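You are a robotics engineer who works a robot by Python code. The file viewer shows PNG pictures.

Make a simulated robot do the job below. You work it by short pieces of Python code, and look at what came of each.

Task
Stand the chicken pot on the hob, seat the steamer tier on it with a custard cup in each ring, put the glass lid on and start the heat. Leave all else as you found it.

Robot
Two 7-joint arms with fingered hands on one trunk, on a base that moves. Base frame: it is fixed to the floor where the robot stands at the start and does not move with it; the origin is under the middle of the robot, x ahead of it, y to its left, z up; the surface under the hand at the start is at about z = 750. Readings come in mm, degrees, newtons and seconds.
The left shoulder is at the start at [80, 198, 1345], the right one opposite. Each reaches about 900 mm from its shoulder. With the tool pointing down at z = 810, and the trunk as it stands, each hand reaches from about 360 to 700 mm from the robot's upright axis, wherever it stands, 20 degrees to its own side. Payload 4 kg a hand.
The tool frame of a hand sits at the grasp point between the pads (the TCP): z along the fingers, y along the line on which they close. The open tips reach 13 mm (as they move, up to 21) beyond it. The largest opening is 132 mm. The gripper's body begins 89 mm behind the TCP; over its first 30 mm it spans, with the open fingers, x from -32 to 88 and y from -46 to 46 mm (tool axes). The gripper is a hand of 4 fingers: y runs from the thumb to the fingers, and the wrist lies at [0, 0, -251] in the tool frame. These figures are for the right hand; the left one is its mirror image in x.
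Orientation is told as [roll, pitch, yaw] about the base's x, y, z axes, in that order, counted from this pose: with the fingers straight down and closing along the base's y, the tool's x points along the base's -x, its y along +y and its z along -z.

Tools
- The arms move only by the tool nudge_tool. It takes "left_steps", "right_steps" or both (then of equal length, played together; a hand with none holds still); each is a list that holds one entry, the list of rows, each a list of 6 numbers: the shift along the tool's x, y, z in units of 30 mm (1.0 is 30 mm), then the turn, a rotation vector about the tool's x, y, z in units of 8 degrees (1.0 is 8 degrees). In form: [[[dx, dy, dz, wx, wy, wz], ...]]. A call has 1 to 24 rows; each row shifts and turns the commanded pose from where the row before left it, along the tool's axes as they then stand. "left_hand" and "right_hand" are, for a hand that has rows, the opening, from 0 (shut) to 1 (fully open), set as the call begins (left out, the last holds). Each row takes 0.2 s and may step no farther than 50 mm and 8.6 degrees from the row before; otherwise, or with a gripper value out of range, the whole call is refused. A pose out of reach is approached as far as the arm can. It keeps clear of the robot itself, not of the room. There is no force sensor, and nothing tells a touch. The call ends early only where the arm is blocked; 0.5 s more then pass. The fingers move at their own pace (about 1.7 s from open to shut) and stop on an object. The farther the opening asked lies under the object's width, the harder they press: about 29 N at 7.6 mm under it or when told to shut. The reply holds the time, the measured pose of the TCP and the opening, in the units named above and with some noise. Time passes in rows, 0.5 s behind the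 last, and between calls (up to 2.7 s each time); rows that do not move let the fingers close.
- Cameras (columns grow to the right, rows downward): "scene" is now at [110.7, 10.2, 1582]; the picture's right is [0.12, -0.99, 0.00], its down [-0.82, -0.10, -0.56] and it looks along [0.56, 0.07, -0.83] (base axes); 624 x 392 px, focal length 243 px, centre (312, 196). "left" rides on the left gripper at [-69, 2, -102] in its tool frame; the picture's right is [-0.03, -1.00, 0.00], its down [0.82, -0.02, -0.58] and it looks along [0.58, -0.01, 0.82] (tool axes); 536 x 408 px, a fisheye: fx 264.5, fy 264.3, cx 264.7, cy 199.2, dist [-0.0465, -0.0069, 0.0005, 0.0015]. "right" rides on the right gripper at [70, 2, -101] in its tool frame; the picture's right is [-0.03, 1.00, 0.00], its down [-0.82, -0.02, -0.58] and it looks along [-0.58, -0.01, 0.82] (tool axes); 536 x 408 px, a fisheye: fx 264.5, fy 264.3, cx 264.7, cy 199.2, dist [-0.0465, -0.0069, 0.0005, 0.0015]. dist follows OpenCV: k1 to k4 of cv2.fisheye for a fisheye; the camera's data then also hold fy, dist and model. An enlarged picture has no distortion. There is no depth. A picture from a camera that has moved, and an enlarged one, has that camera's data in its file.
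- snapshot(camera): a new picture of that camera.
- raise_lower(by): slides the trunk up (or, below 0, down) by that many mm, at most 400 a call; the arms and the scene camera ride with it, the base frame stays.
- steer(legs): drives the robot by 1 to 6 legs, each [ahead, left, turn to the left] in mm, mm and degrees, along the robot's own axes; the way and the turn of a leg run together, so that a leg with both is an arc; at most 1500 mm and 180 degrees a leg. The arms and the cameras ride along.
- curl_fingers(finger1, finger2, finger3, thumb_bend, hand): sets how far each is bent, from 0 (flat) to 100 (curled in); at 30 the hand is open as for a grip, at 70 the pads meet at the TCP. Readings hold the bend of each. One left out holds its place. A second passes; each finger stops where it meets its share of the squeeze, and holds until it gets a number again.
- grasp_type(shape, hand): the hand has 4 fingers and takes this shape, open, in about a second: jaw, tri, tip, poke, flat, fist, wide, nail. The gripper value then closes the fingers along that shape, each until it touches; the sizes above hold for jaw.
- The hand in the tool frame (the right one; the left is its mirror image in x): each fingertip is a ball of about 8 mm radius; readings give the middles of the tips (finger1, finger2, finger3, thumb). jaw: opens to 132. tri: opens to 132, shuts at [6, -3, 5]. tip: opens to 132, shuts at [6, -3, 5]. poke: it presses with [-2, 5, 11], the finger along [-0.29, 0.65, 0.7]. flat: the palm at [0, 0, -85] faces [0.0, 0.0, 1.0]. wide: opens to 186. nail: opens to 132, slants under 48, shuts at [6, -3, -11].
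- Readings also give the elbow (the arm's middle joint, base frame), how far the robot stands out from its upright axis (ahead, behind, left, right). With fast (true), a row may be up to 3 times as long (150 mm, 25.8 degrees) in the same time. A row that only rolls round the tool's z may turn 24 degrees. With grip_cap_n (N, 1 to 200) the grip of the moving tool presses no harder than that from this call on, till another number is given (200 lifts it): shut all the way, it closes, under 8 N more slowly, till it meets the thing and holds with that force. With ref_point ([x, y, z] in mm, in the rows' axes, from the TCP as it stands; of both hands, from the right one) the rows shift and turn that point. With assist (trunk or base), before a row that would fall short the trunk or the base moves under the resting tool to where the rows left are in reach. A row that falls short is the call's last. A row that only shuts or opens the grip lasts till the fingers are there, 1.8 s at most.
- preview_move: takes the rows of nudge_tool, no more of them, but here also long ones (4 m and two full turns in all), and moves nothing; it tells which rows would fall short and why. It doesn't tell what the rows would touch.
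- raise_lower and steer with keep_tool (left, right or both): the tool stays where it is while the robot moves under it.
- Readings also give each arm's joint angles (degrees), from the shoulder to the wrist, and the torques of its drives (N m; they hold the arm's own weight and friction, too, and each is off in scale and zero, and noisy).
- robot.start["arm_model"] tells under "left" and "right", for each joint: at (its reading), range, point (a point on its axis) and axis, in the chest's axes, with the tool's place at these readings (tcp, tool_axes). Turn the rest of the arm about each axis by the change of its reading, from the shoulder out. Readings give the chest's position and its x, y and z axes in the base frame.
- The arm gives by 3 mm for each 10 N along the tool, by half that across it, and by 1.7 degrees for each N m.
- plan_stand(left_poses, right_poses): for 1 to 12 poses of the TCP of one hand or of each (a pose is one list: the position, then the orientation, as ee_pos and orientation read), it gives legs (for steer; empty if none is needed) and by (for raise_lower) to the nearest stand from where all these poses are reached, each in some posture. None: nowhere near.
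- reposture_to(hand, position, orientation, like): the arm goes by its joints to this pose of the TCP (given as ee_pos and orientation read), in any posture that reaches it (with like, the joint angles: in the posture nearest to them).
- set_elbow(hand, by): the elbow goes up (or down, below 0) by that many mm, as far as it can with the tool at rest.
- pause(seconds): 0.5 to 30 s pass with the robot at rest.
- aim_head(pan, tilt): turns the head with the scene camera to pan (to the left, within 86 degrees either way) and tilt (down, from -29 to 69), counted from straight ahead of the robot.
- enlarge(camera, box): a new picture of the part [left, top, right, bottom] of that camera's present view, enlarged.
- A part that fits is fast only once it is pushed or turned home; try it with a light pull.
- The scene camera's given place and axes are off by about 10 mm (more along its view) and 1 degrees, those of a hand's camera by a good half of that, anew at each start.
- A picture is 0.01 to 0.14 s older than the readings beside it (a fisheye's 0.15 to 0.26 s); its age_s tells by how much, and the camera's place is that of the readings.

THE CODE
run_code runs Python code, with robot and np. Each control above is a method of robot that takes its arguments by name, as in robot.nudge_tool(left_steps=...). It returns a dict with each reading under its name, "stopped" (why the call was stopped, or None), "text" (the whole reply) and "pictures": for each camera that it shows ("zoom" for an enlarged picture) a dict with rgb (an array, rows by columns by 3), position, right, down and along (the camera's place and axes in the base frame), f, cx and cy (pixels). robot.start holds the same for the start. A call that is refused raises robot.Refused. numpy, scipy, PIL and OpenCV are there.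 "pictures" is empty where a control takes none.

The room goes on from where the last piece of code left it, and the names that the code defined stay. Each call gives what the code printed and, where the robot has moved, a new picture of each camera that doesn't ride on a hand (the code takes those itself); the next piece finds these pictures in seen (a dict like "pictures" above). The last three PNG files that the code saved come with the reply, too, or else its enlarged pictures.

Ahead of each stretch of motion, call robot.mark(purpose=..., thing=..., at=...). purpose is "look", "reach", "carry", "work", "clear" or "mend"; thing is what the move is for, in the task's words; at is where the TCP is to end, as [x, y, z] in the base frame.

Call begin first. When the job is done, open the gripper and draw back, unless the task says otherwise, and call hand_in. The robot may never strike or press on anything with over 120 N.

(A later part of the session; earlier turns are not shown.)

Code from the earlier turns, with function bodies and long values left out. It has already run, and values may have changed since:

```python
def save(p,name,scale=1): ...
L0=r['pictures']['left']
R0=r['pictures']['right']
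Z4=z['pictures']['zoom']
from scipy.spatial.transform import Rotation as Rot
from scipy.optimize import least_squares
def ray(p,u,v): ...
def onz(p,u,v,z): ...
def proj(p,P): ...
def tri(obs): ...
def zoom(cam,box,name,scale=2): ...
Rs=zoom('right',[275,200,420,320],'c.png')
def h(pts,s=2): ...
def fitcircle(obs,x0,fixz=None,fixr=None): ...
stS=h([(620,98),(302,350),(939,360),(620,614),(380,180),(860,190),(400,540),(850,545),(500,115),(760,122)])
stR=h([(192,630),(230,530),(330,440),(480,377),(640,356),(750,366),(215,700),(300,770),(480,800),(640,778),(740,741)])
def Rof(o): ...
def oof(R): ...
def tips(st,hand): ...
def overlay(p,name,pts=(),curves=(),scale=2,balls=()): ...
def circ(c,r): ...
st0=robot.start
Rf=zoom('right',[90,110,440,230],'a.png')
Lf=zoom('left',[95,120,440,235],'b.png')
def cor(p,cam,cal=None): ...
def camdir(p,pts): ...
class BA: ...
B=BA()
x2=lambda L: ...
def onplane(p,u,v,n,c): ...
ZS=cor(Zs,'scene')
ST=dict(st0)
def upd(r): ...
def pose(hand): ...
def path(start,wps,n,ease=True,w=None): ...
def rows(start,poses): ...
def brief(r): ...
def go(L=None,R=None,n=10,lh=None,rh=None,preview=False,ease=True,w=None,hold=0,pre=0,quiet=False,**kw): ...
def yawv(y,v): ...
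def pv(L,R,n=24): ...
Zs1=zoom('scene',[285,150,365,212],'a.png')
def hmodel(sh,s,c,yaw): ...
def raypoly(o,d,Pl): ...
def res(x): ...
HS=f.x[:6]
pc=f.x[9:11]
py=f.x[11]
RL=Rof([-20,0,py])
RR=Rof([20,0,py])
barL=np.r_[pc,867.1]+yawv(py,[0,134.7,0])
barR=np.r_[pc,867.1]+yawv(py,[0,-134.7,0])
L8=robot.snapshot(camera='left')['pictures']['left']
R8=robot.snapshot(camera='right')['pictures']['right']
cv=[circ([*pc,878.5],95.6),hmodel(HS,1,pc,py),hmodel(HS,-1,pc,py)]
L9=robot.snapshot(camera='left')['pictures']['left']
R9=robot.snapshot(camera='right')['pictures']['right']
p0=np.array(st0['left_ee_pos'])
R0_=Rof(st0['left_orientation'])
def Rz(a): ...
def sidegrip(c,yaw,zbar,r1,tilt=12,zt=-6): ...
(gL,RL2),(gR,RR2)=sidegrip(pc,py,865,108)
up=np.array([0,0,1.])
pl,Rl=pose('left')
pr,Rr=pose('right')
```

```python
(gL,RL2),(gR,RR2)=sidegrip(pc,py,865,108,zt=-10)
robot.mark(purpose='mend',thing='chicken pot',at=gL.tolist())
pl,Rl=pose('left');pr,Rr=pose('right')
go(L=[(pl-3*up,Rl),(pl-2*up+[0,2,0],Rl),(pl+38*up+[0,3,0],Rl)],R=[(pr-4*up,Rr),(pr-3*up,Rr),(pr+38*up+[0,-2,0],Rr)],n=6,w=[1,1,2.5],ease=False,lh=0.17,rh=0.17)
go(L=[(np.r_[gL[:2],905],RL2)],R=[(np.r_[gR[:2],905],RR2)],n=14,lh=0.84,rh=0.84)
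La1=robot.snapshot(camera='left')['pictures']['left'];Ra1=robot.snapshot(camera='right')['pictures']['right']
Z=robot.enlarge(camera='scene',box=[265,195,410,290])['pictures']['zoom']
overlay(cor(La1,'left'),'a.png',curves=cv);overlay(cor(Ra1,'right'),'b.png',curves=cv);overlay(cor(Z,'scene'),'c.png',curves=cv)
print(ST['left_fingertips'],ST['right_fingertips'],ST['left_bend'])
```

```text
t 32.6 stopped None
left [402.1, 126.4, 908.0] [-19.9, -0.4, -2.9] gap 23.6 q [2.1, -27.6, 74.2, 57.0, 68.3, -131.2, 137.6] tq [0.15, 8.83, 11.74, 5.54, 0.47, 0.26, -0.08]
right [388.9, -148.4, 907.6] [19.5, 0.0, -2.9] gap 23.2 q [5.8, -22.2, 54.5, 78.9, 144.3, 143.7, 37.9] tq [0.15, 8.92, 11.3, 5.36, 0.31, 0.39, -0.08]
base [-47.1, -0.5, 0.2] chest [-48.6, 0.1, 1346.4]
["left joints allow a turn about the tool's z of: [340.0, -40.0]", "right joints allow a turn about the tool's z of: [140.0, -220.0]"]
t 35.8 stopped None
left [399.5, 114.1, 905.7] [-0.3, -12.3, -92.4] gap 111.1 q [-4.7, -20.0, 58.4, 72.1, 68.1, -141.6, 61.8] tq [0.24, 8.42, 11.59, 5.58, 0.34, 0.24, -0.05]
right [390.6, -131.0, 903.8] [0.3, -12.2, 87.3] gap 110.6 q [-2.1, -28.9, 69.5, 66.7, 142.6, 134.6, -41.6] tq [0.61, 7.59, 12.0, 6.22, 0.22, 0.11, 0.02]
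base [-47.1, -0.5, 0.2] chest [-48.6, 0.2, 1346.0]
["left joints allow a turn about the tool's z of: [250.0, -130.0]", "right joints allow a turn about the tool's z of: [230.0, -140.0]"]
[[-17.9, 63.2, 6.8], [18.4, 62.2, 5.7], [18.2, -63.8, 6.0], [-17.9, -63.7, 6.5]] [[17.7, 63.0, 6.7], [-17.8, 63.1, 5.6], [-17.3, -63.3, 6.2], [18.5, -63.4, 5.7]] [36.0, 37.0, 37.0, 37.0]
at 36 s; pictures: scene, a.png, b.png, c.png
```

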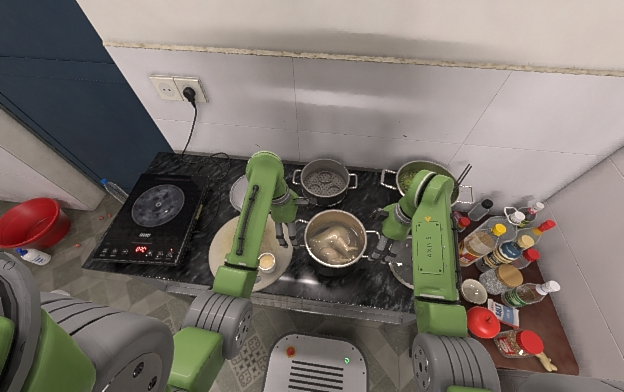

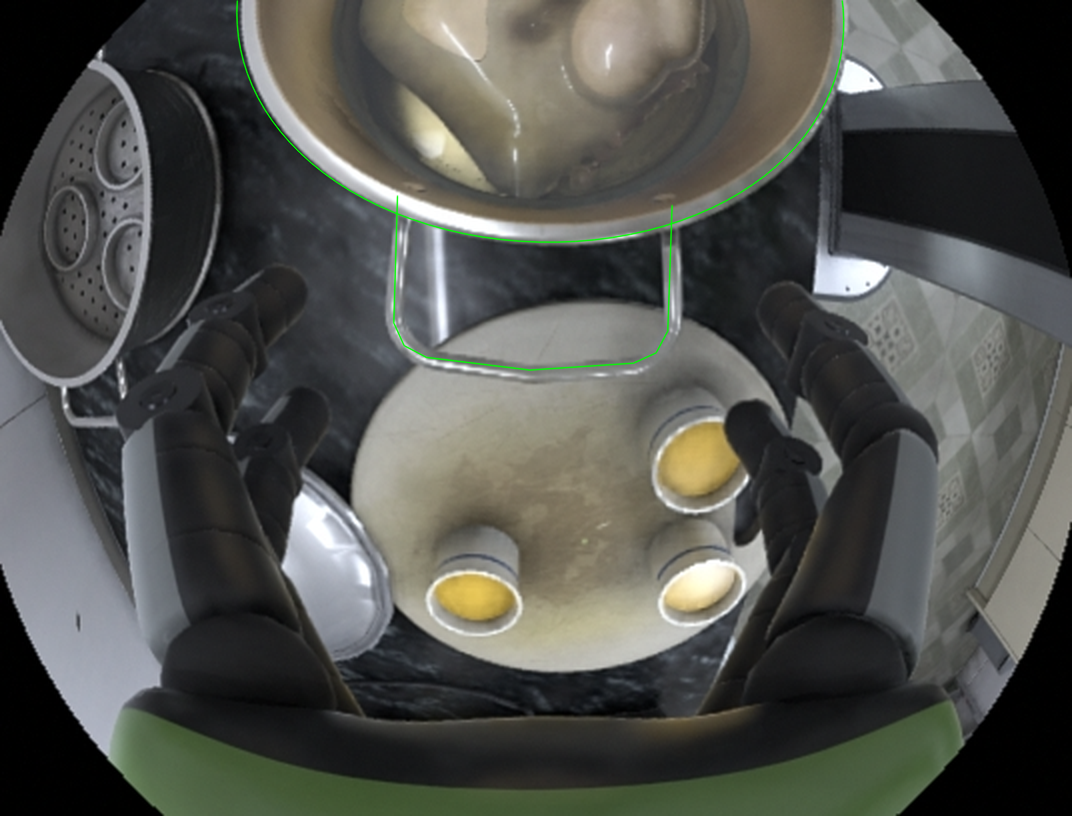

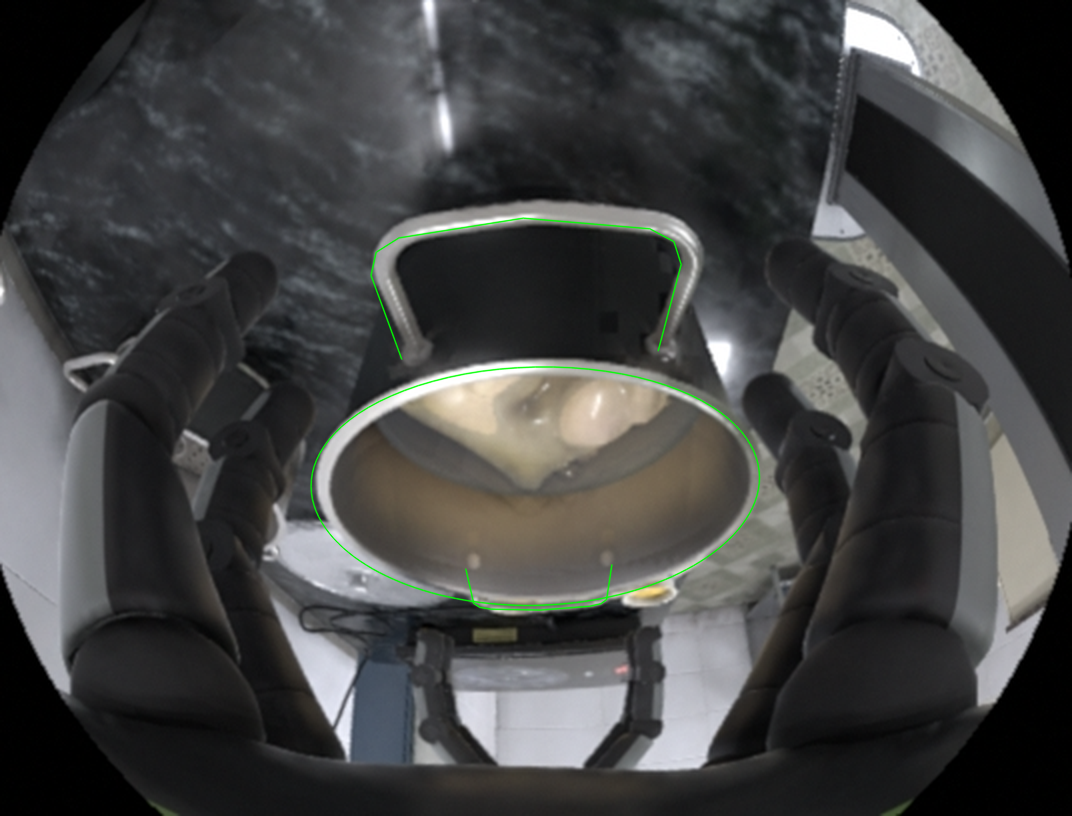

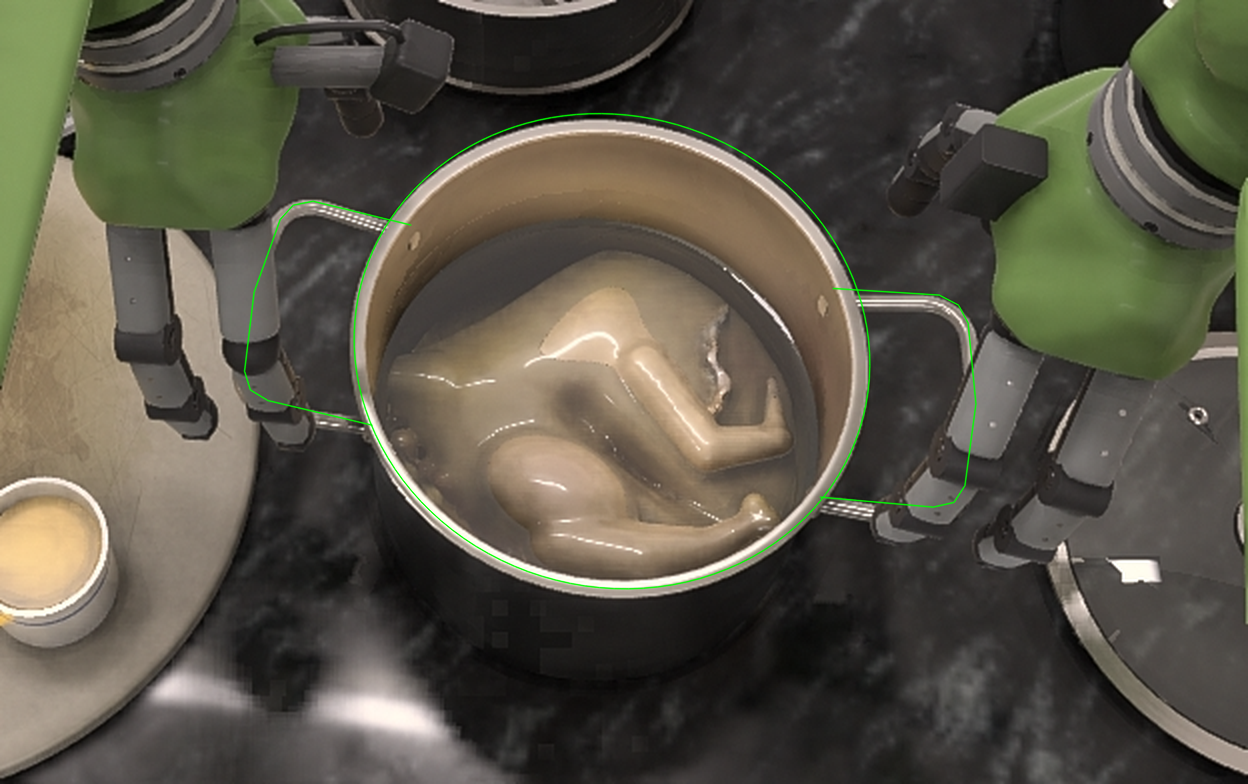

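```python
Ls1=robot.enlarge(camera='left',box=[10,25,125,220])['pictures']['zoom'];save(Ls1,'c.png',2)
Lc1=robot.enlarge(camera='left',box=[200,185,385,325])['pictures']['zoom']
pc=np.array([393.3,-9.3]);py=-3.5
(gL,RL2),(gR,RR2)=sidegrip(pc,py,865,108,zt=-10)
go(L=[(gL,RL2)],R=[(gR,RR2)],n=4)
r=upd(robot.curl_fingers(finger1=80,thumb_bend=80,hand='left'))
r=upd(robot.curl_fingers(finger2=80,finger3=80,hand='right'));brief(r)
print(ST['left_fingertips'],ST['right_fingertips'],ST['left_bend'],ST['right_bend'])
La2=robot.snapshot(camera='left')['pictures']['left'];Ra2=robot.snapshot(camera='right')['pictures']['right']
save(La2,'a.png',2);save(Ra2,'b.png',2)
```

```text
t 37.1 stopped None
left [403.3, 115.2, 852.7] [0.1, -11.9, -93.7] gap 111.2 q [-4.8, -16.2, 47.6, 72.6, 59.2, -129.8, 50.7] tq [0.1, 8.57, 10.75, 6.22, 0.25, 0.33, -0.09]
right [384.4, -132.5, 852.0] [0.0, -12.2, 86.7] gap 110.6 q [-1.9, -27.3, 60.2, 68.1, 149.3, 123.7, -35.6] tq [0.66, 7.53, 12.04, 6.11, 0.29, -0.02, -0.02]
base [-47.1, -0.5, 0.2] chest [-48.5, 0.2, 1346.1]
["left joints allow a turn about the tool's z of: [230.0, -130.0]", "right joints allow a turn about the tool's z of: [210.0, -140.0]"]
t 40.5 stopped None
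left [401.5, 115.2, 851.2] [0.2, -11.9, -93.9] gap 77.4 q [-4.9, -16.4, 47.6, 72.9, 58.9, -129.6, 50.6] tq [0.17, 11.46, 13.31, 7.77, 0.68, 0.58, 0.0]
right [384.5, -132.3, 851.8] [0.0, -12.2, 86.8] gap 111.8 q [-2.0, -27.5, 60.3, 68.2, 149.2, 123.7, -35.5] tq [-0.37, 9.42, 14.28, 7.61, 0.45, 0.26, -0.04]
base [-47.1, -0.5, 0.2] chest [-47.3, -0.2, 1347.0]
[[-18.3, 46.1, 7.8], [18.4, 62.2, 5.7], [18.2, -63.8, 6.0], [-18.5, -46.6, 5.9]] [[17.7, 63.0, 6.7], [-17.7, 43.7, 8.2], [-17.2, -44.6, 7.7], [18.5, -63.4, 5.7]] [46.0, 36.0, 37.0, 42.0] [37.0, 48.0, 48.0, 38.0]
at 40 s; pictures: scene, c.png, a.png, b.png
```

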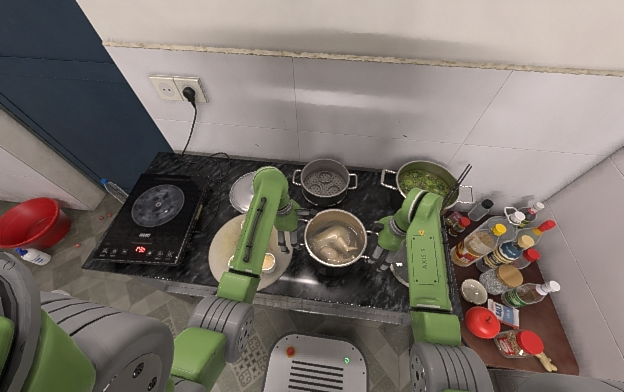

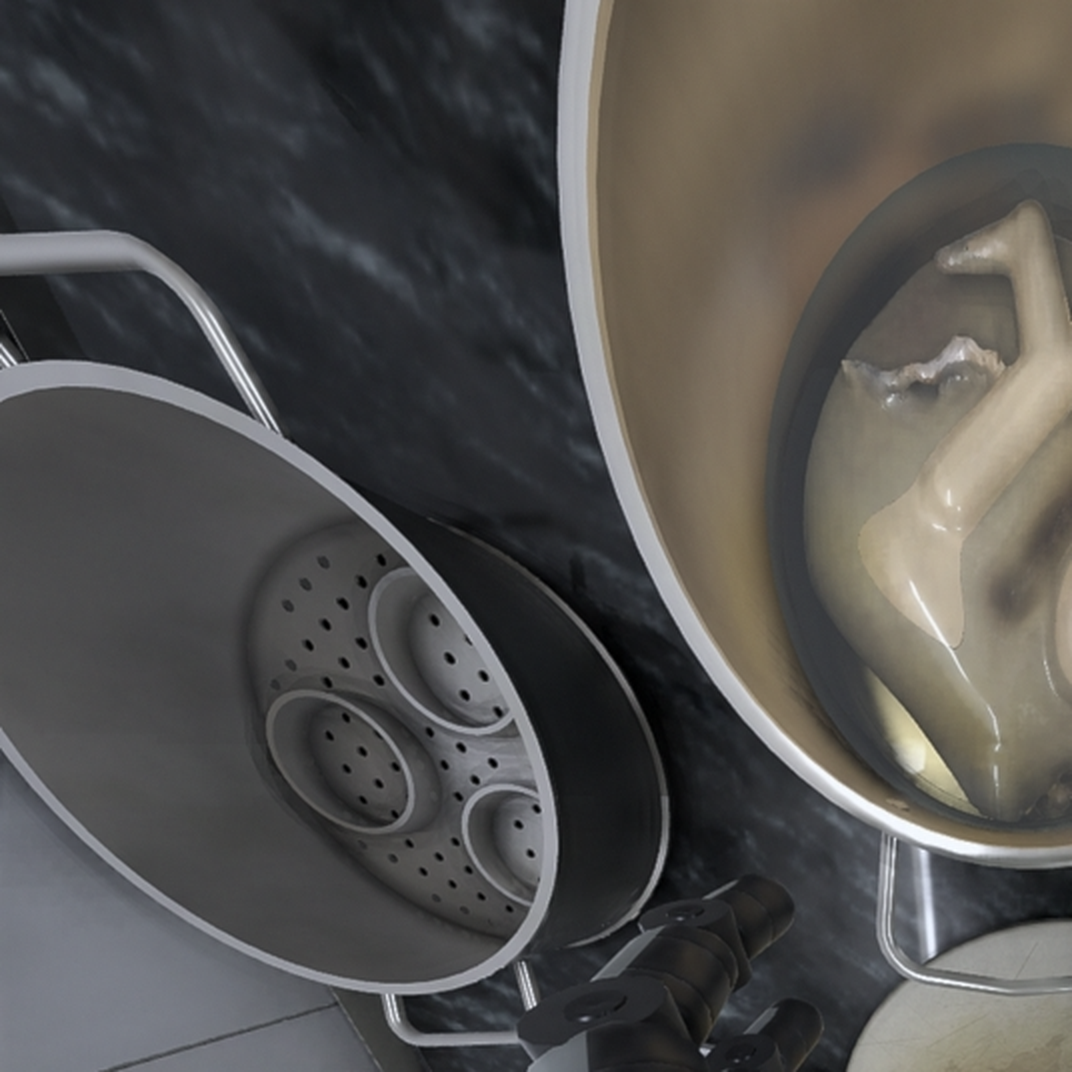

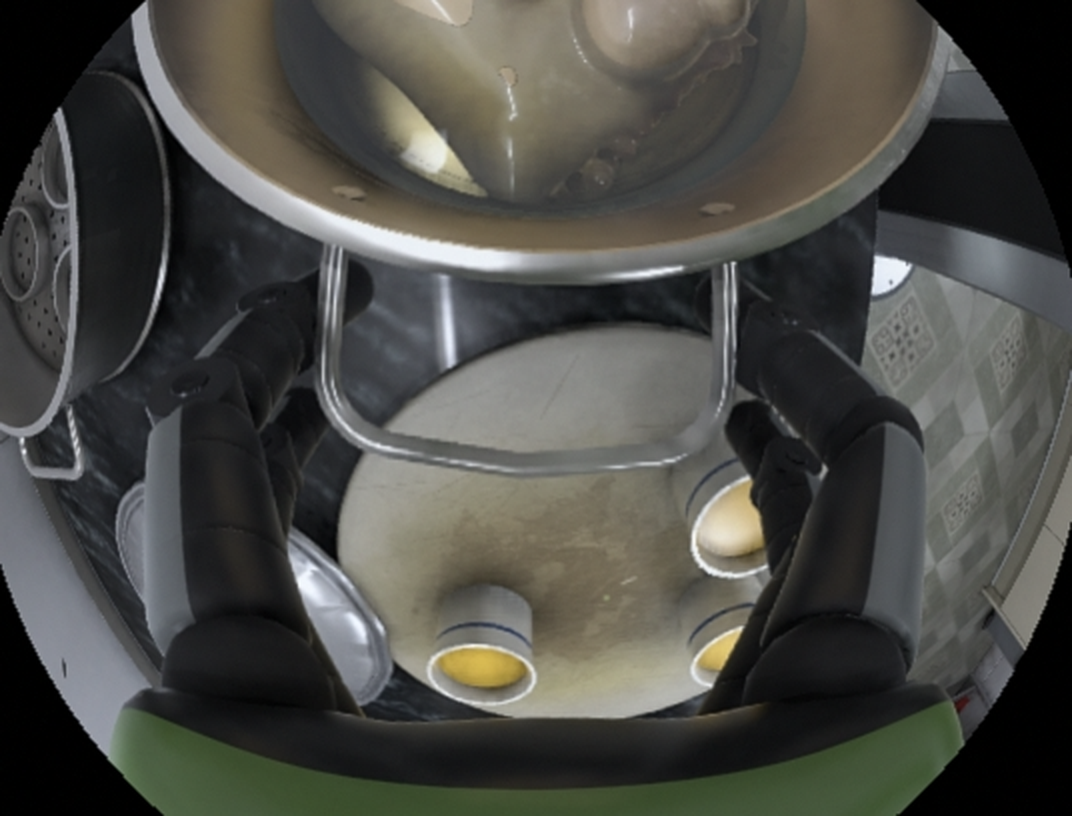

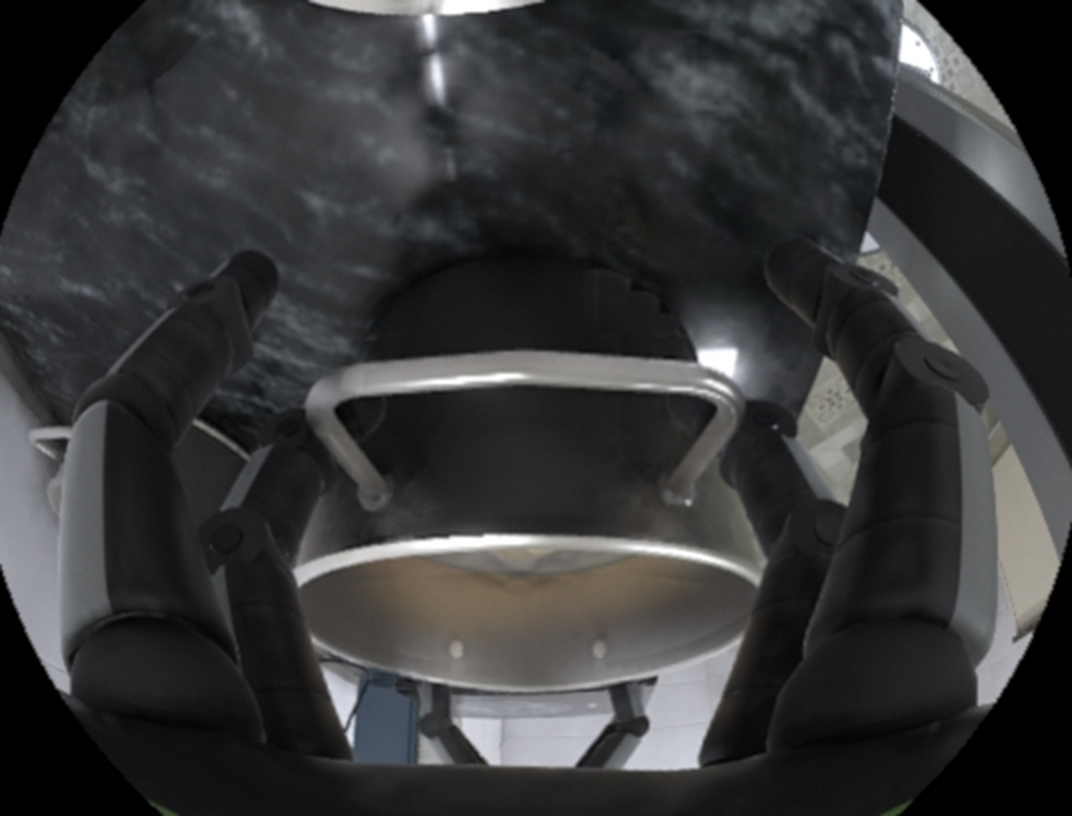

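```python
pl,Rl=pose('left');pr,Rr=pose('right')
robot.mark(purpose='carry',thing='chicken pot',at=[480,766,915])
go(L=[(pl+100*up,Rl)],R=[(pr+100*up,Rr)],n=10)
print(ST['left_fingertips'],ST['right_fingertips'],ST['left_bend'],ST['right_bend'])
Ra3=robot.snapshot(camera='right')['pictures']['right'];La3=robot.snapshot(camera='left')['pictures']['left'];Ra4=robot.snapshot(camera='right')['pictures']['right']
save(Ra3,'a.png',2);save(La3,'b.png',2);save(Ra4,'c.png',2)
```

```text
t 42.8 stopped None
left [403.2, 114.1, 952.7] [0.1, -11.8, -93.8] gap 77.8 q [-4.9, -23.1, 71.4, 66.6, 75.5, -150.9, 69.0] tq [1.1, 11.71, 14.47, 6.96, 0.03, -0.04, -0.01]
right [387.7, -131.5, 955.5] [0.0, -12.1, 86.9] gap 111.8 q [-1.9, -32.5, 79.4, 66.4, 134.8, 145.5, -48.0] tq [1.09, 10.66, 15.5, 7.27, -0.16, -0.09, 0.0]
base [-47.1, -0.5, 0.2] chest [-46.9, 0.7, 1343.4]
["left joints allow a turn about the tool's z of: [250.0, -120.0]", "right joints allow a turn about the tool's z of: [230.0, -130.0]"]
[[-17.8, 46.6, 8.0], [18.4, 62.2, 5.7], [18.2, -63.8, 6.0], [-18.5, -46.6, 5.9]] [[17.7, 63.0, 6.7], [-17.7, 43.7, 8.2], [-17.2, -44.6, 7.7], [18.5, -63.4, 5.7]] [46.0, 36.0, 37.0, 42.0] [37.0, 48.0, 48.0, 38.0]
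at 43 s; pictures: scene, a.png, b.png, c.png
```

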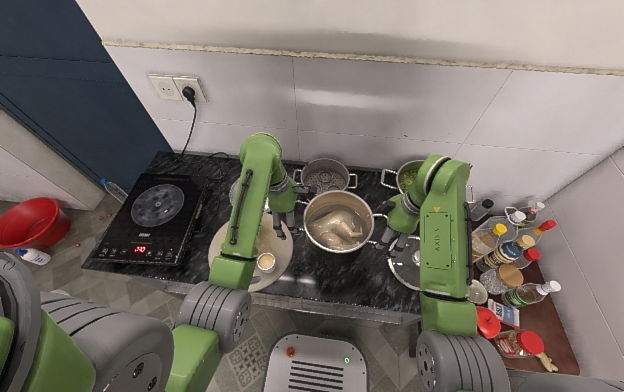

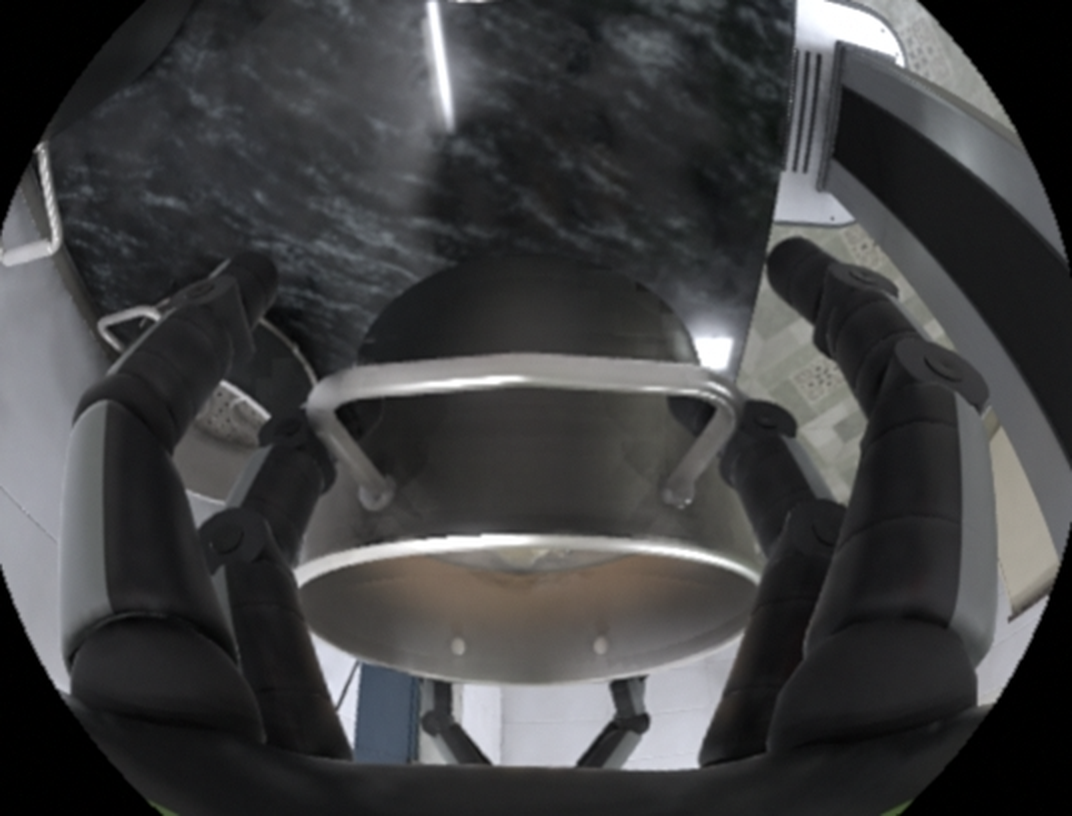

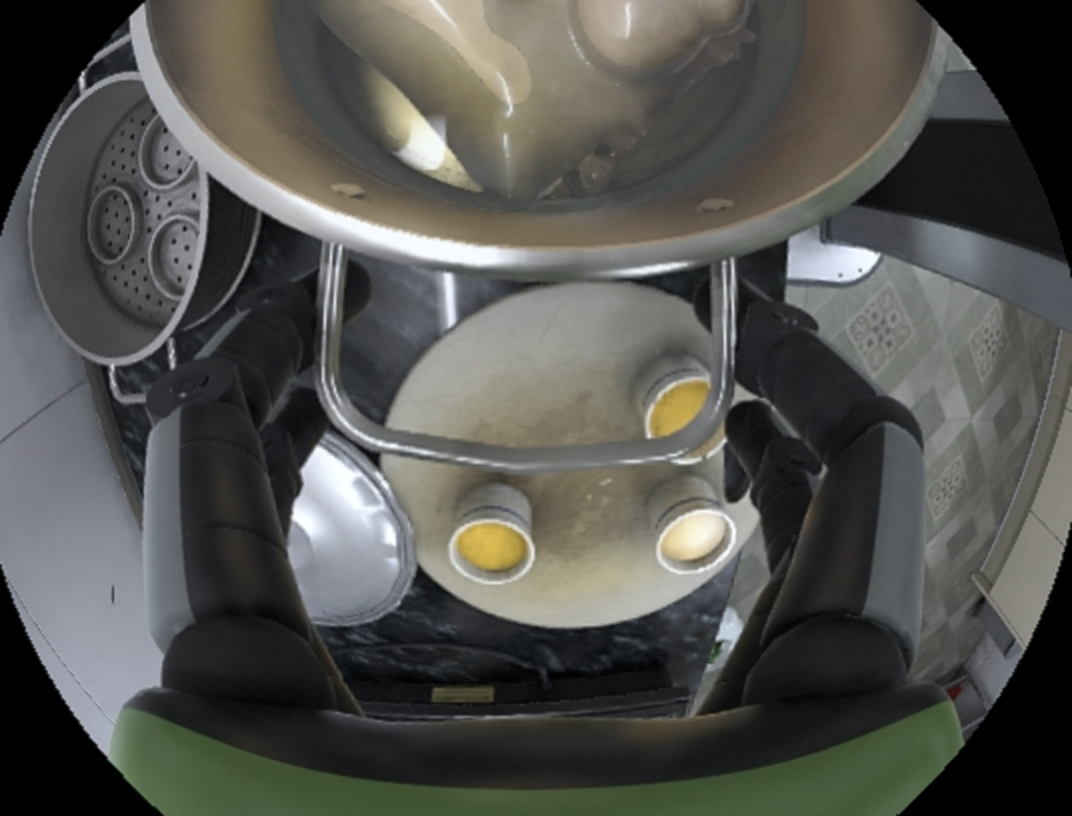

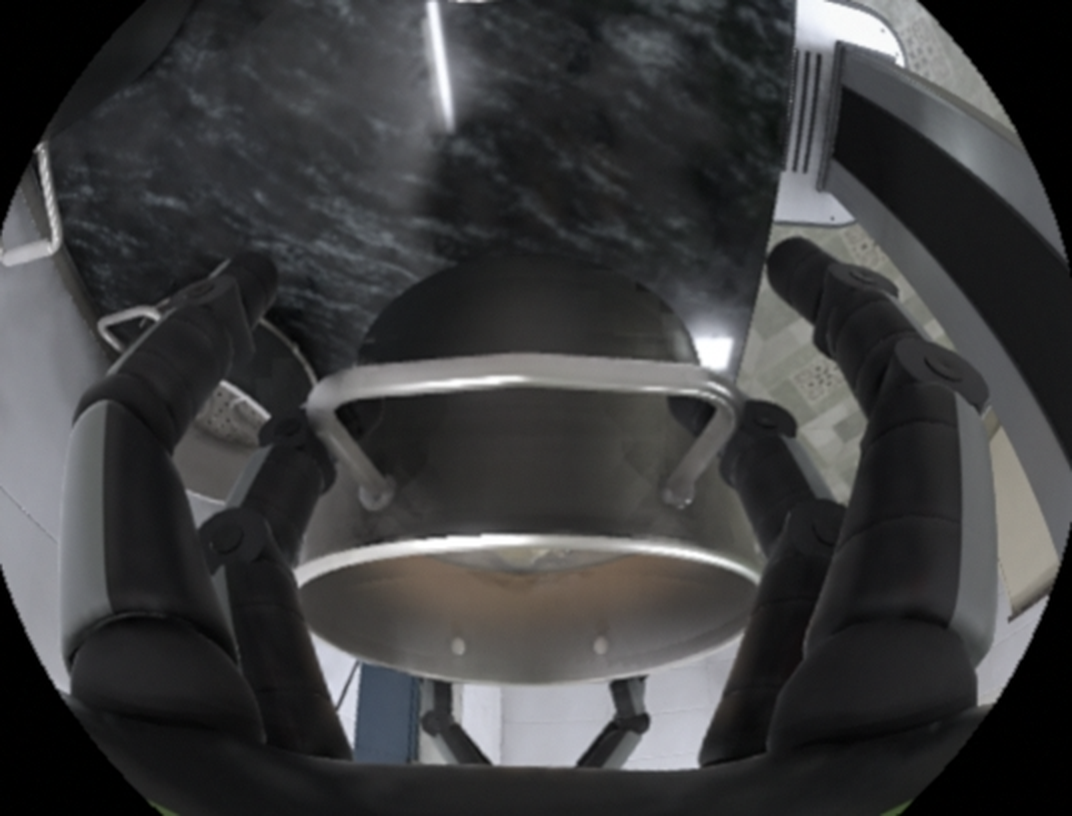

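```python
robot.mark(purpose='carry',thing='chicken pot',at=[480,766,915])
r=upd(robot.steer(legs=[[25,648,0]]));brief(r)
Ra5=robot.snapshot(camera='right')['pictures']['right'];La5=robot.snapshot(camera='left')['pictures']['left']
Z=robot.enlarge(camera='scene',box=[250,165,420,305])['pictures']['zoom']
hobc=np.array([472,641.4,813.3])
cv=[circ(hobc,91)]
overlay(cor(Ra5,'right'),'a.png',curves=cv);overlay(cor(La5,'left'),'b.png',curves=cv);overlay(cor(Z,'scene'),'c.png',curves=cv,pts=[B.P[n] for n in('led','heat','plus','minus')])
```

```text
t 46.5 stopped None
left [423.0, 760.0, 953.2] [0.1, -12.0, -93.2] gap 77.8 q [-5.0, -23.2, 71.4, 66.7, 75.4, -150.8, 69.0] tq [1.11, 11.26, 14.36, 7.59, 0.1, 0.17, -0.1]
right [408.7, 513.1, 954.5] [-0.1, -11.9, 87.4] gap 111.8 q [-1.8, -32.6, 79.4, 66.4, 134.8, 145.5, -48.1] tq [1.28, 10.43, 15.6, 7.59, -0.09, -0.1, -0.01]
base [-29.9, 639.8, 0.7] chest [-27.1, 643.3, 1343.8]
at 47 s; pictures: scene, a.png, b.png, c.png
```

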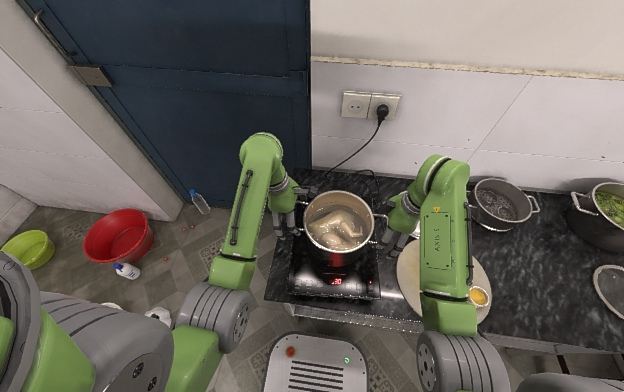

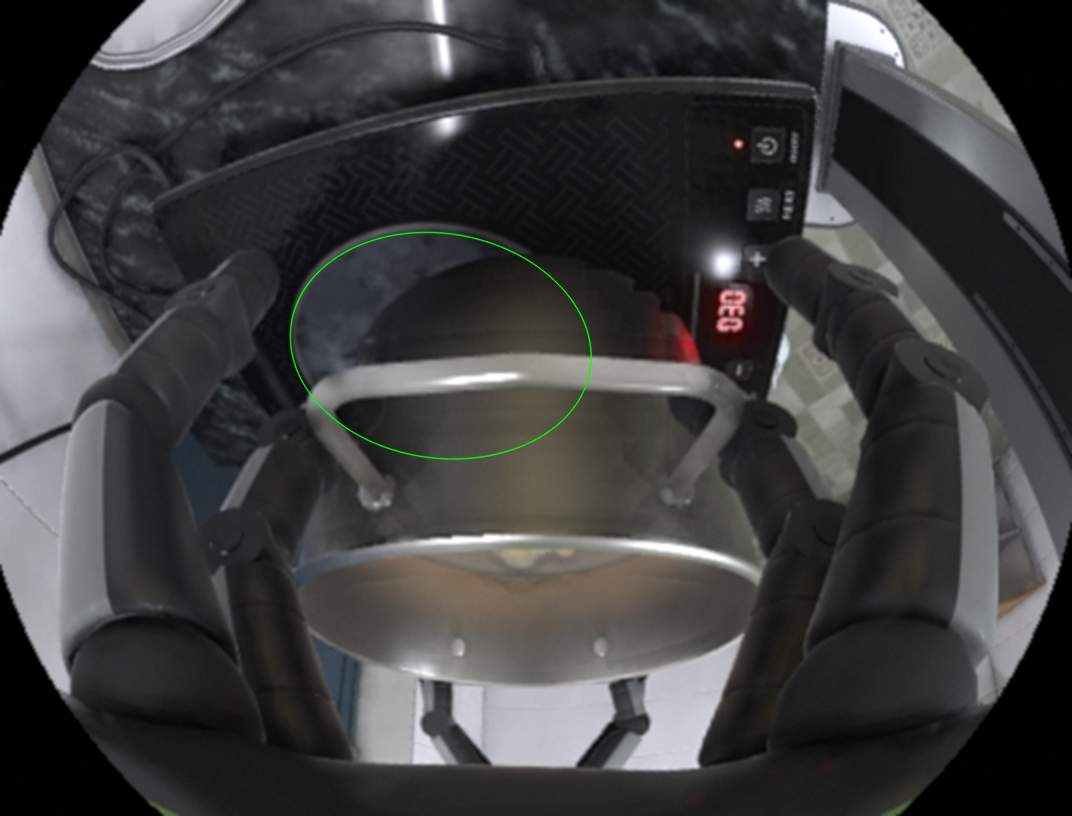

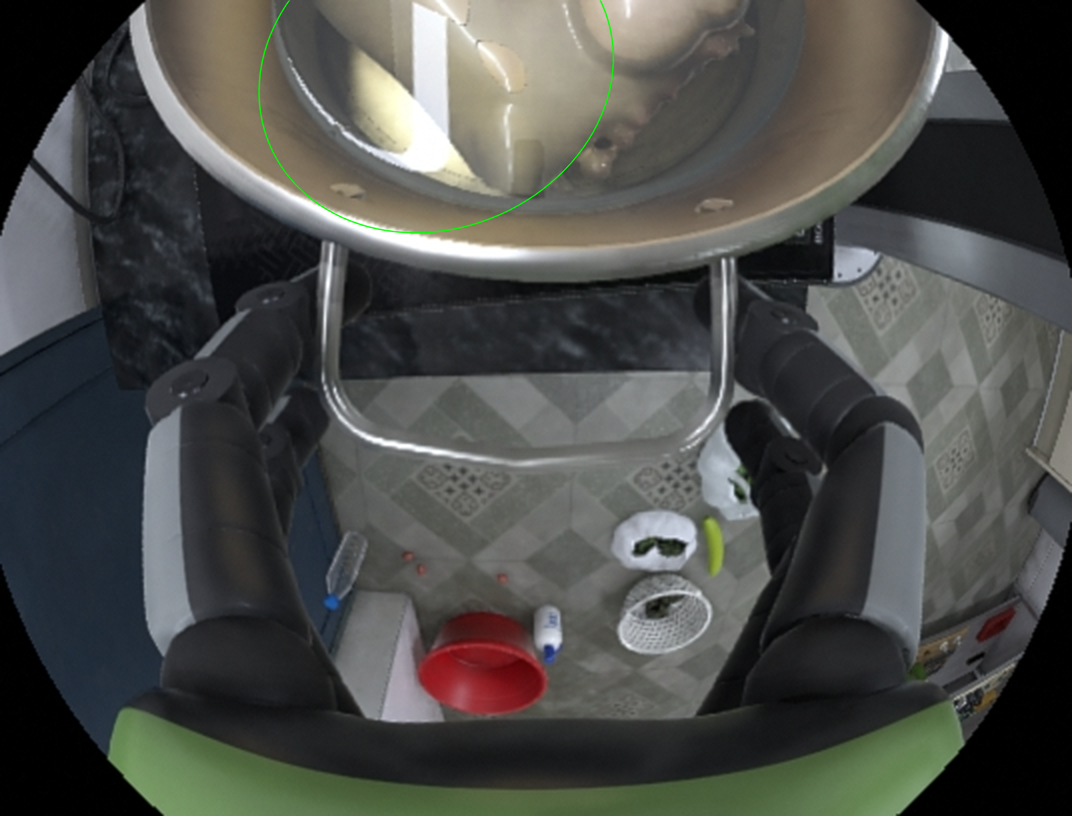

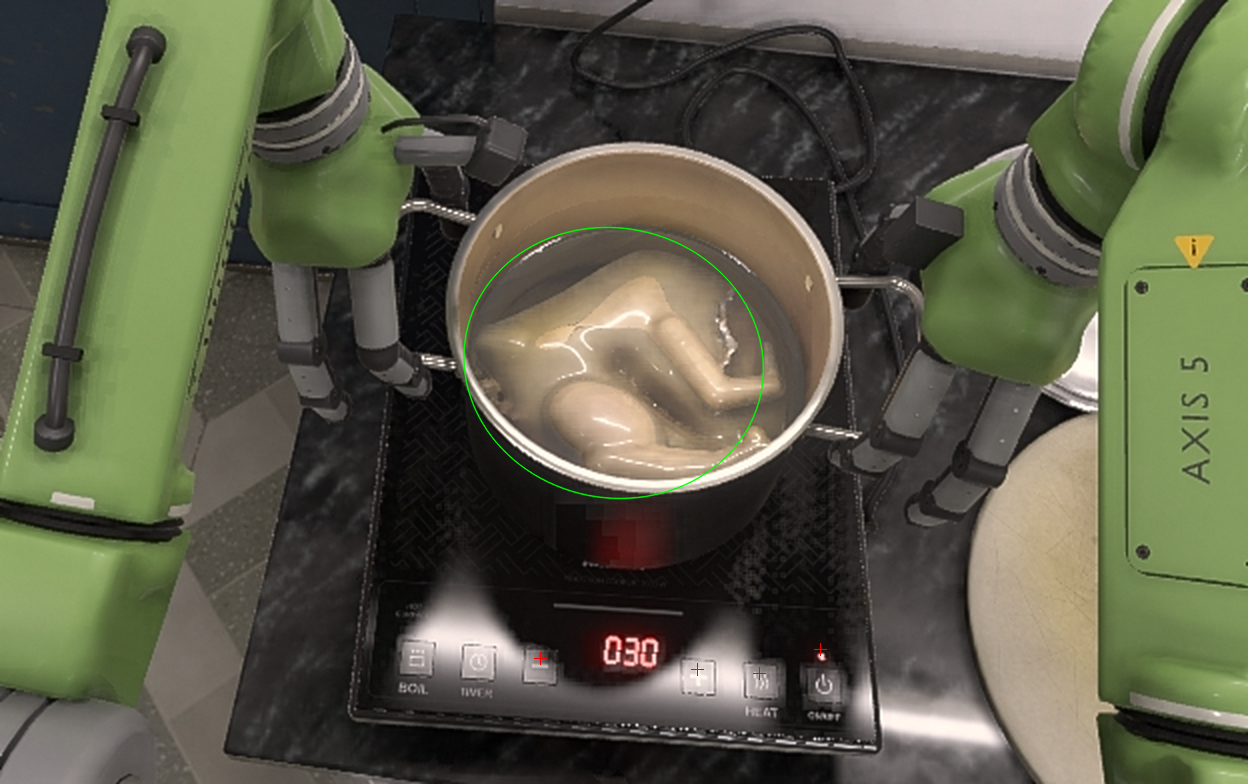

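```python
Zk=Z
Rc=cor(Ra5,'right');Sc=cor(Zk,'scene')
for n,a,b in [('led',(822,657),(739,144)),('heat',(762,680),(763,205)),('plus',(699,677),(758,258)),('minus',(541,667),(740,370))]:
    print(n,B.P[n],tri([(Sc,a[0]/2,a[1]/2),(Rc,b[0]/2,b[1]/2)]),tri([(Sc,a[0]/2,a[1]/2),(cor(Z4,'scene'),*np.array(dict(led=(940,392),heat=(791,440),plus=(670,434),minus=(359,415))[n])/2)]))
print(fitcircle([(Rc,[(u/2,v/2) for u,v in [(425,223),(370,230),(320,262),(294,320),(300,370),(490,232),(530,250)]])],[470,640,813,91],fixz=813,fixr=91))
print(fitcircle([(Sc,[(u/2,v/2) for u,v in [(640,142),(446,305),(650,494),(845,320),(510,188),(780,192),(505,438),(790,440)]])],[415,636,979,95.6],fixr=95.6))
```

```text
led [311.4 516.6 812.8] (array([308.1, 513.7, 807.7]), [0.6405368025988373, 0.6405368025990547]) (array([308.9, 515.4, 814.2]), [2.1396327017035164, 2.139632701703353])
heat [294.5 549.  814. ] (array([291.5, 545.9, 809.7]), [0.5739050228137218, 0.5739050228136305]) (array([292.1, 547.3, 816. ]), [1.8290817589268662, 1.8290817589268487])
plus [292.3 581.5 814. ] (array([288.7, 579.1, 809.2]), [0.7994421706829349, 0.7994421706829087]) (array([289.9, 580.3, 814.9]), [2.0336148282371385, 2.033614828237172])
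minus [287.  665.5 814. ] (array([283.1, 663.7, 809.8]), [0.49090240804865676, 0.49090240804859114]) (array([284.6, 664. , 815.2]), [2.340474211084471, 2.34047421108456])
(array([468.8, 636.8, 813. ,  91. ]), 0.7245305625612983)
(array([416.7, 631.9, 981.1,  95.6]), 1.179060178361101)
at 47 s; pictures: none, as the robot has not moved
```

```python
pl,Rl=pose('left');pr,Rr=pose('right')
d=np.array([469-416.3,639-635,0])
eL=np.r_[(pl+d)[:2],911.];eR=np.r_[(pr+d)[:2],911.]
robot.mark(purpose='carry',thing='chicken pot',at=eL.tolist())
go(L=[(eL+[-6,0,30],Rl),(eL+[0,0,10],Rl),(eL,Rl)],R=[(eR+[-6,0,30],Rr),(eR+[0,0,10],Rr),(eR,Rr)],n=12,w=[50,22,18])
Ra6=robot.snapshot(camera='right')['pictures']['right']
Z=robot.enlarge(camera='scene',box=[250,165,420,305])['pictures']['zoom']
overlay(cor(Ra6,'right'),'a.png',curves=[circ([469,639,811],91)]);overlay(cor(Z,'scene'),'c.png',curves=[circ([469,639,939.5],95.6)])
```

```text
t 49.6 stopped None
left [475.7, 760.6, 912.8] [0.2, -11.8, -93.4] gap 77.5 q [-3.9, -8.2, 57.2, 59.5, 65.0, -137.9, 56.3] tq [1.4, 12.95, 12.64, 6.19, -0.05, 0.01, -0.04]
right [461.2, 512.7, 913.2] [-0.1, -11.9, 87.3] gap 111.8 q [-2.1, -16.4, 64.9, 59.2, 142.1, 134.7, -41.1] tq [1.08, 11.93, 13.82, 6.61, 0.09, -0.14, -0.07]
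base [-29.9, 639.3, 0.7] chest [-26.4, 639.0, 1347.3]
["left joints allow a turn about the tool's z of: [250.0, -130.0]", "right joints allow a turn about the tool's z of: [230.0, -140.0]"]
at 50 s; pictures: scene, a.png, c.png
```

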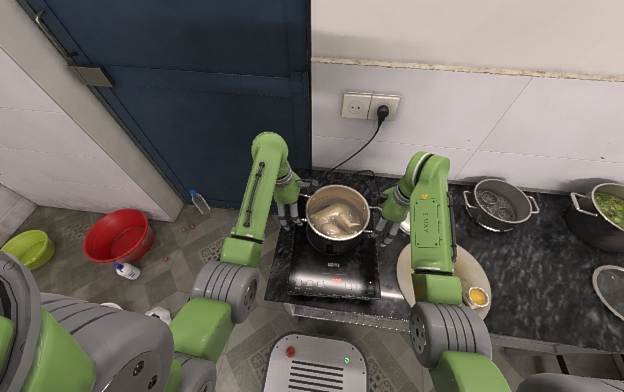

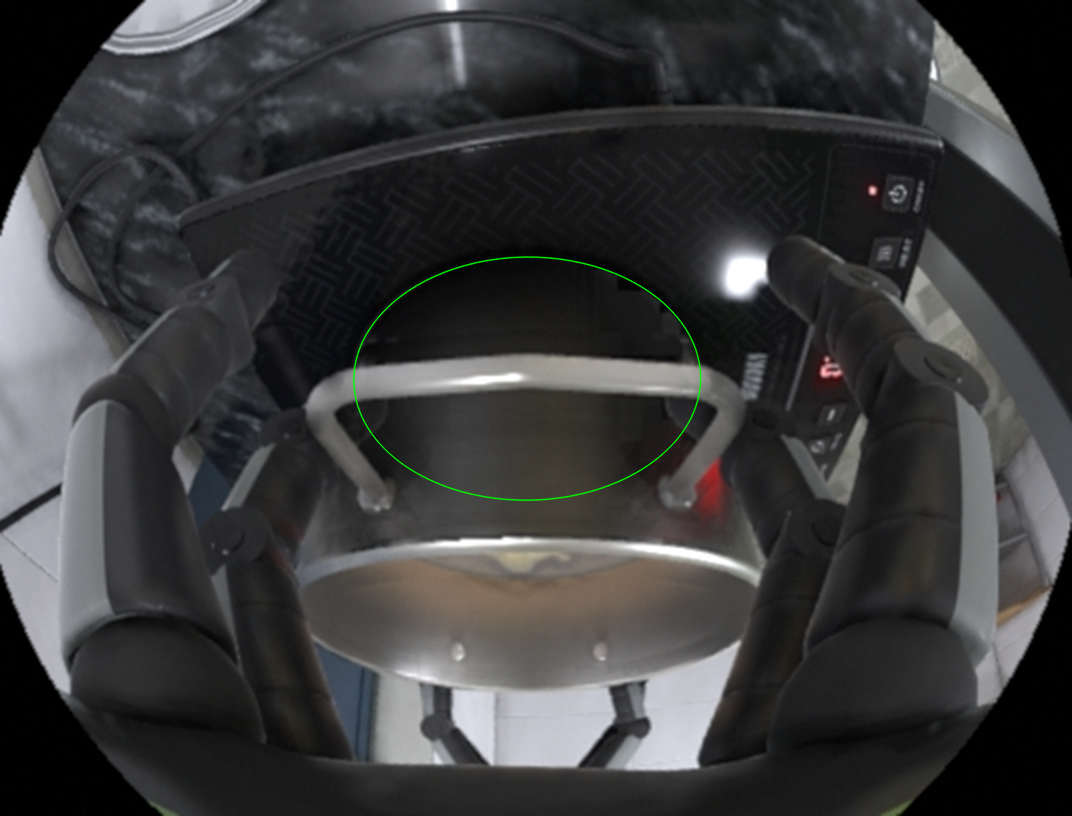

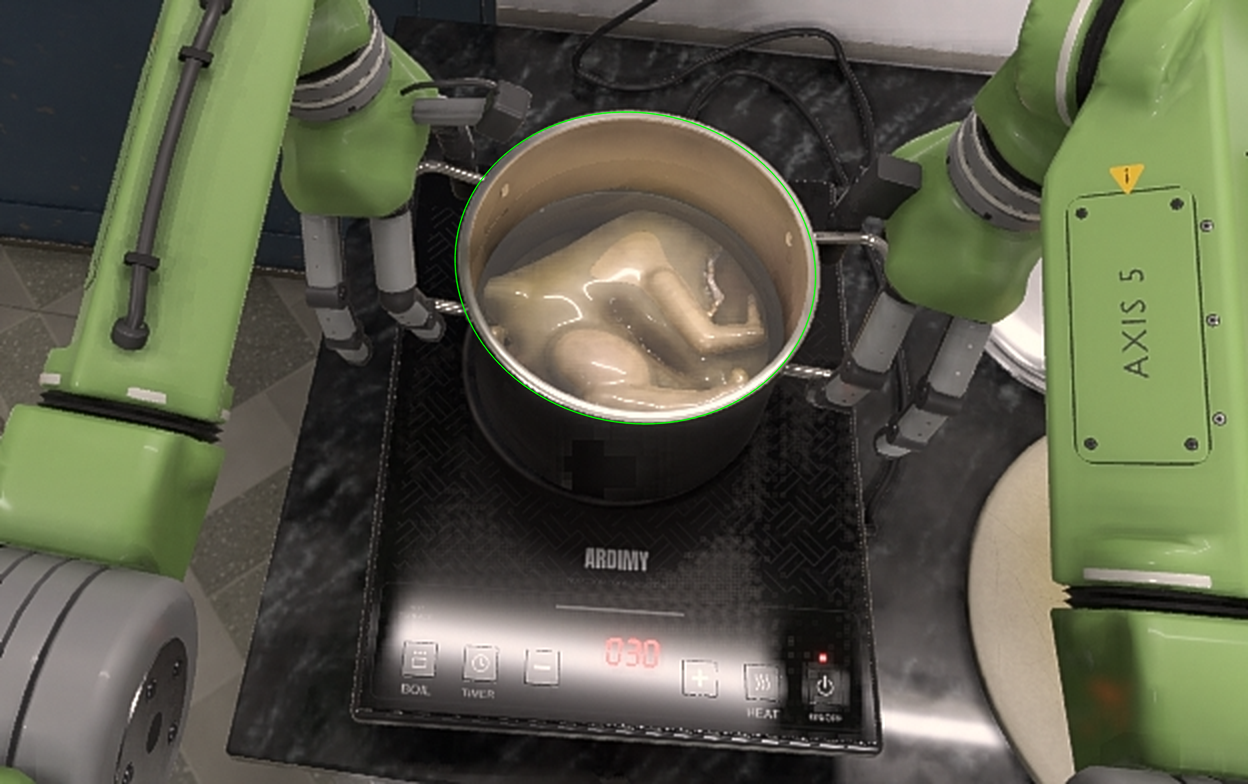

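```python
ZS1=cor(Zs1,'scene');LS1=cor(Ls1,'left');RS=cor(Rs,'right')
H2=lambda L:[(u/2,v/2) for u,v in L]
print('rim',fitcircle([(ZS,stS),(RS,stR),(ZS1,H2([(620,106),(318,345),(937,345),(620,591),(400,180),(860,190),(420,532),(840,530)])),(LS1,H2([(70,360),(200,393),(330,468),(450,595),(535,740),(561,850),(520,955),(410,993),(280,965),(150,885),(30,790)]))],[660,46,827,94.6]))
print('ringfar',fitcircle([(ZS,H2([(625,254),(531,330),(625,407),(718,335),(560,276),(692,280)])),(RS,H2([(366,563),(480,486),(558,535),(440,608),(400,511),(525,583)])),(LS1,H2([(305,689),(265,725),(300,795),(375,834),(415,795),(380,722)]))],[704,46,774,29.7]))
print('hole',tri([(ZS,614/2,436/2),(RS,467/2,444/2),(LS1,446/2,765/2)]))
def tmodel(sh,s,c,yaw):
    w,r0,z1,rc=sh
    pts=[(-w,86),(-w,r0-rc),(-w+rc*.3,r0-rc*.3),(-w+rc,r0)];pts=pts+[(-x,y) for x,y in pts[::-1]]
    return np.array([np.r_[c,z1]+yawv(yaw,[x,s*y,0]) for x,y in pts])
obs=[(1,ZS,[(305,264),(275,254),(222,300),(208,380),(250,433),(300,441)]),(-1,ZS,[(945,314),(980,309),(1026,360),(1026,440),(980,492),(920,491)]),
(1,ZS1,[(320,264),(285,256),(238,300),(226,370),(270,425),(320,433)]),(-1,ZS1,[(945,312),(980,308),(1021,350),(1021,430),(975,480),(920,480)]),
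(-1,RS,[(200,486),(140,497),(86,550),(86,620),(130,650),(180,636)]),
(-1,LS1,[(20,254),(90,252),(215,330),(265,415),(5,350)]),(1,LS1,[(392,1005),(440,1040),(500,1038),(524,980)])]
rays=[(s,ray(p,u/2,v/2)) for s,p,pts in obs for u,v in pts]
def res(x):
    M={s:tmodel(x[:4],s,x[4:6],x[6]) for s in(1,-1)}
    return [raypoly(o,d,M[s]) for s,(o,d) in rays]
f=least_squares(res,[32.5,122,812,10,660,46,1],loss='soft_l1');print(np.round(f.x,2).tolist(),np.sqrt(np.mean(f.fun**2)))
TS=f.x[:4];tc=f.x[4:6];ty=f.x[6]
(tL,RL3),(tR,RR3)=sidegrip(tc,ty,TS[2],107,zt=-8)
print(tL,tR)
for drop in (80,120,160):
    o=np.array([-27-(-5),639-46,drop])
    print(drop,pv([(np.array([480,760,985.]),RL3),(tL+o+55*up,RL3),(tL+o,RL3),(tL+o+[-170,0,60],RL3)],[(np.array([465,513,985.]),RR3),(tR+o+55*up,RR3),(tR+o,RR3),(tR+o+[-170,0,60],RR3)]))
```

```text
rim (array([661.6,  46.7, 827.1,  94.5]), 1.1464748422260167)
ringfar (array([705.5,  47.2, 774.3,  29.7]), 1.1622077160172146)
hole (array([673.4,  47.3, 760.1]), [0.8844067362305976, 1.1272561436076725, 1.957619146604627])
[32.94, 121.91, 816.08, -1124.77, 657.07, 46.5, 0.98] 1.195333708611524
[655.  169.4 804.5] [659.2 -76.4 804.5]
80 every row is in reach
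120 every row is in reach
160 every row is in reach
at 50 s; pictures: scene
```

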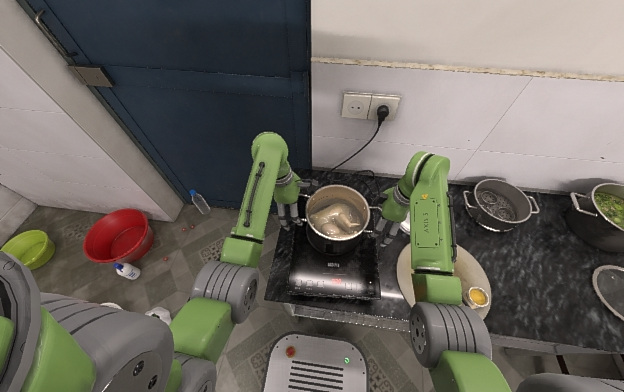

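```python
pl,Rl=pose('left');pr,Rr=pose('right')
robot.mark(purpose='clear',thing='chicken pot',at=(pl+[0,0,60]).tolist())
go(L=[(pl-1.5*up,Rl),(pl-1*up,Rl),(pl+[0,4,62],Rl)],R=[(pr-1.5*up,Rr),(pr-1*up,Rr),(pr+[0,-4,62],Rr)],n=8,w=[1,2,5],ease=False,lh=0.86,rh=0.86)
Lb1=robot.snapshot(camera='left')['pictures']['left'];Rb1=robot.snapshot(camera='right')['pictures']['right']
Zb1=robot.enlarge(camera='scene',box=[280,170,390,275])['pictures']['zoom']
cv=[circ([469,637,940],95.6)]
overlay(cor(Lb1,'left'),'a.png',curves=cv);overlay(cor(Rb1,'right'),'b.png',curves=cv);overlay(cor(Zb1,'scene'),'c.png',curves=cv)
print(ST['left_fingertips'],ST['right_fingertips'])
```

```text
t 52.4 stopped None
left [474.4, 766.1, 972.4] [0.1, -12.0, -93.3] gap 114.0 q [-3.1, -10.7, 71.2, 53.0, 73.6, -148.4, 64.9] tq [-0.31, 11.25, 12.26, 6.14, 0.19, 0.36, -0.06]
right [459.0, 511.0, 971.9] [0.0, -12.0, 87.3] gap 114.1 q [-1.7, -18.0, 76.2, 55.6, 133.7, 146.8, -49.2] tq [-0.13, 11.12, 12.87, 5.22, 0.22, 0.09, 0.0]
base [-29.9, 639.3, 0.7] chest [-26.8, 639.2, 1347.2]
["left joints allow a turn about the tool's z of: [250.0, -120.0]", "right joints allow a turn about the tool's z of: [230.0, -130.0]"]
[[-18.7, 64.6, 5.4], [17.5, 63.6, 7.0], [17.6, -64.3, 5.2], [-19.0, -65.1, 5.1]] [[18.6, 64.6, 6.0], [-17.6, 64.8, 5.2], [-17.6, -64.3, 4.5], [19.2, -65.5, 4.9]]
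at 52 s; pictures: scene, a.png, b.png, c.png
```

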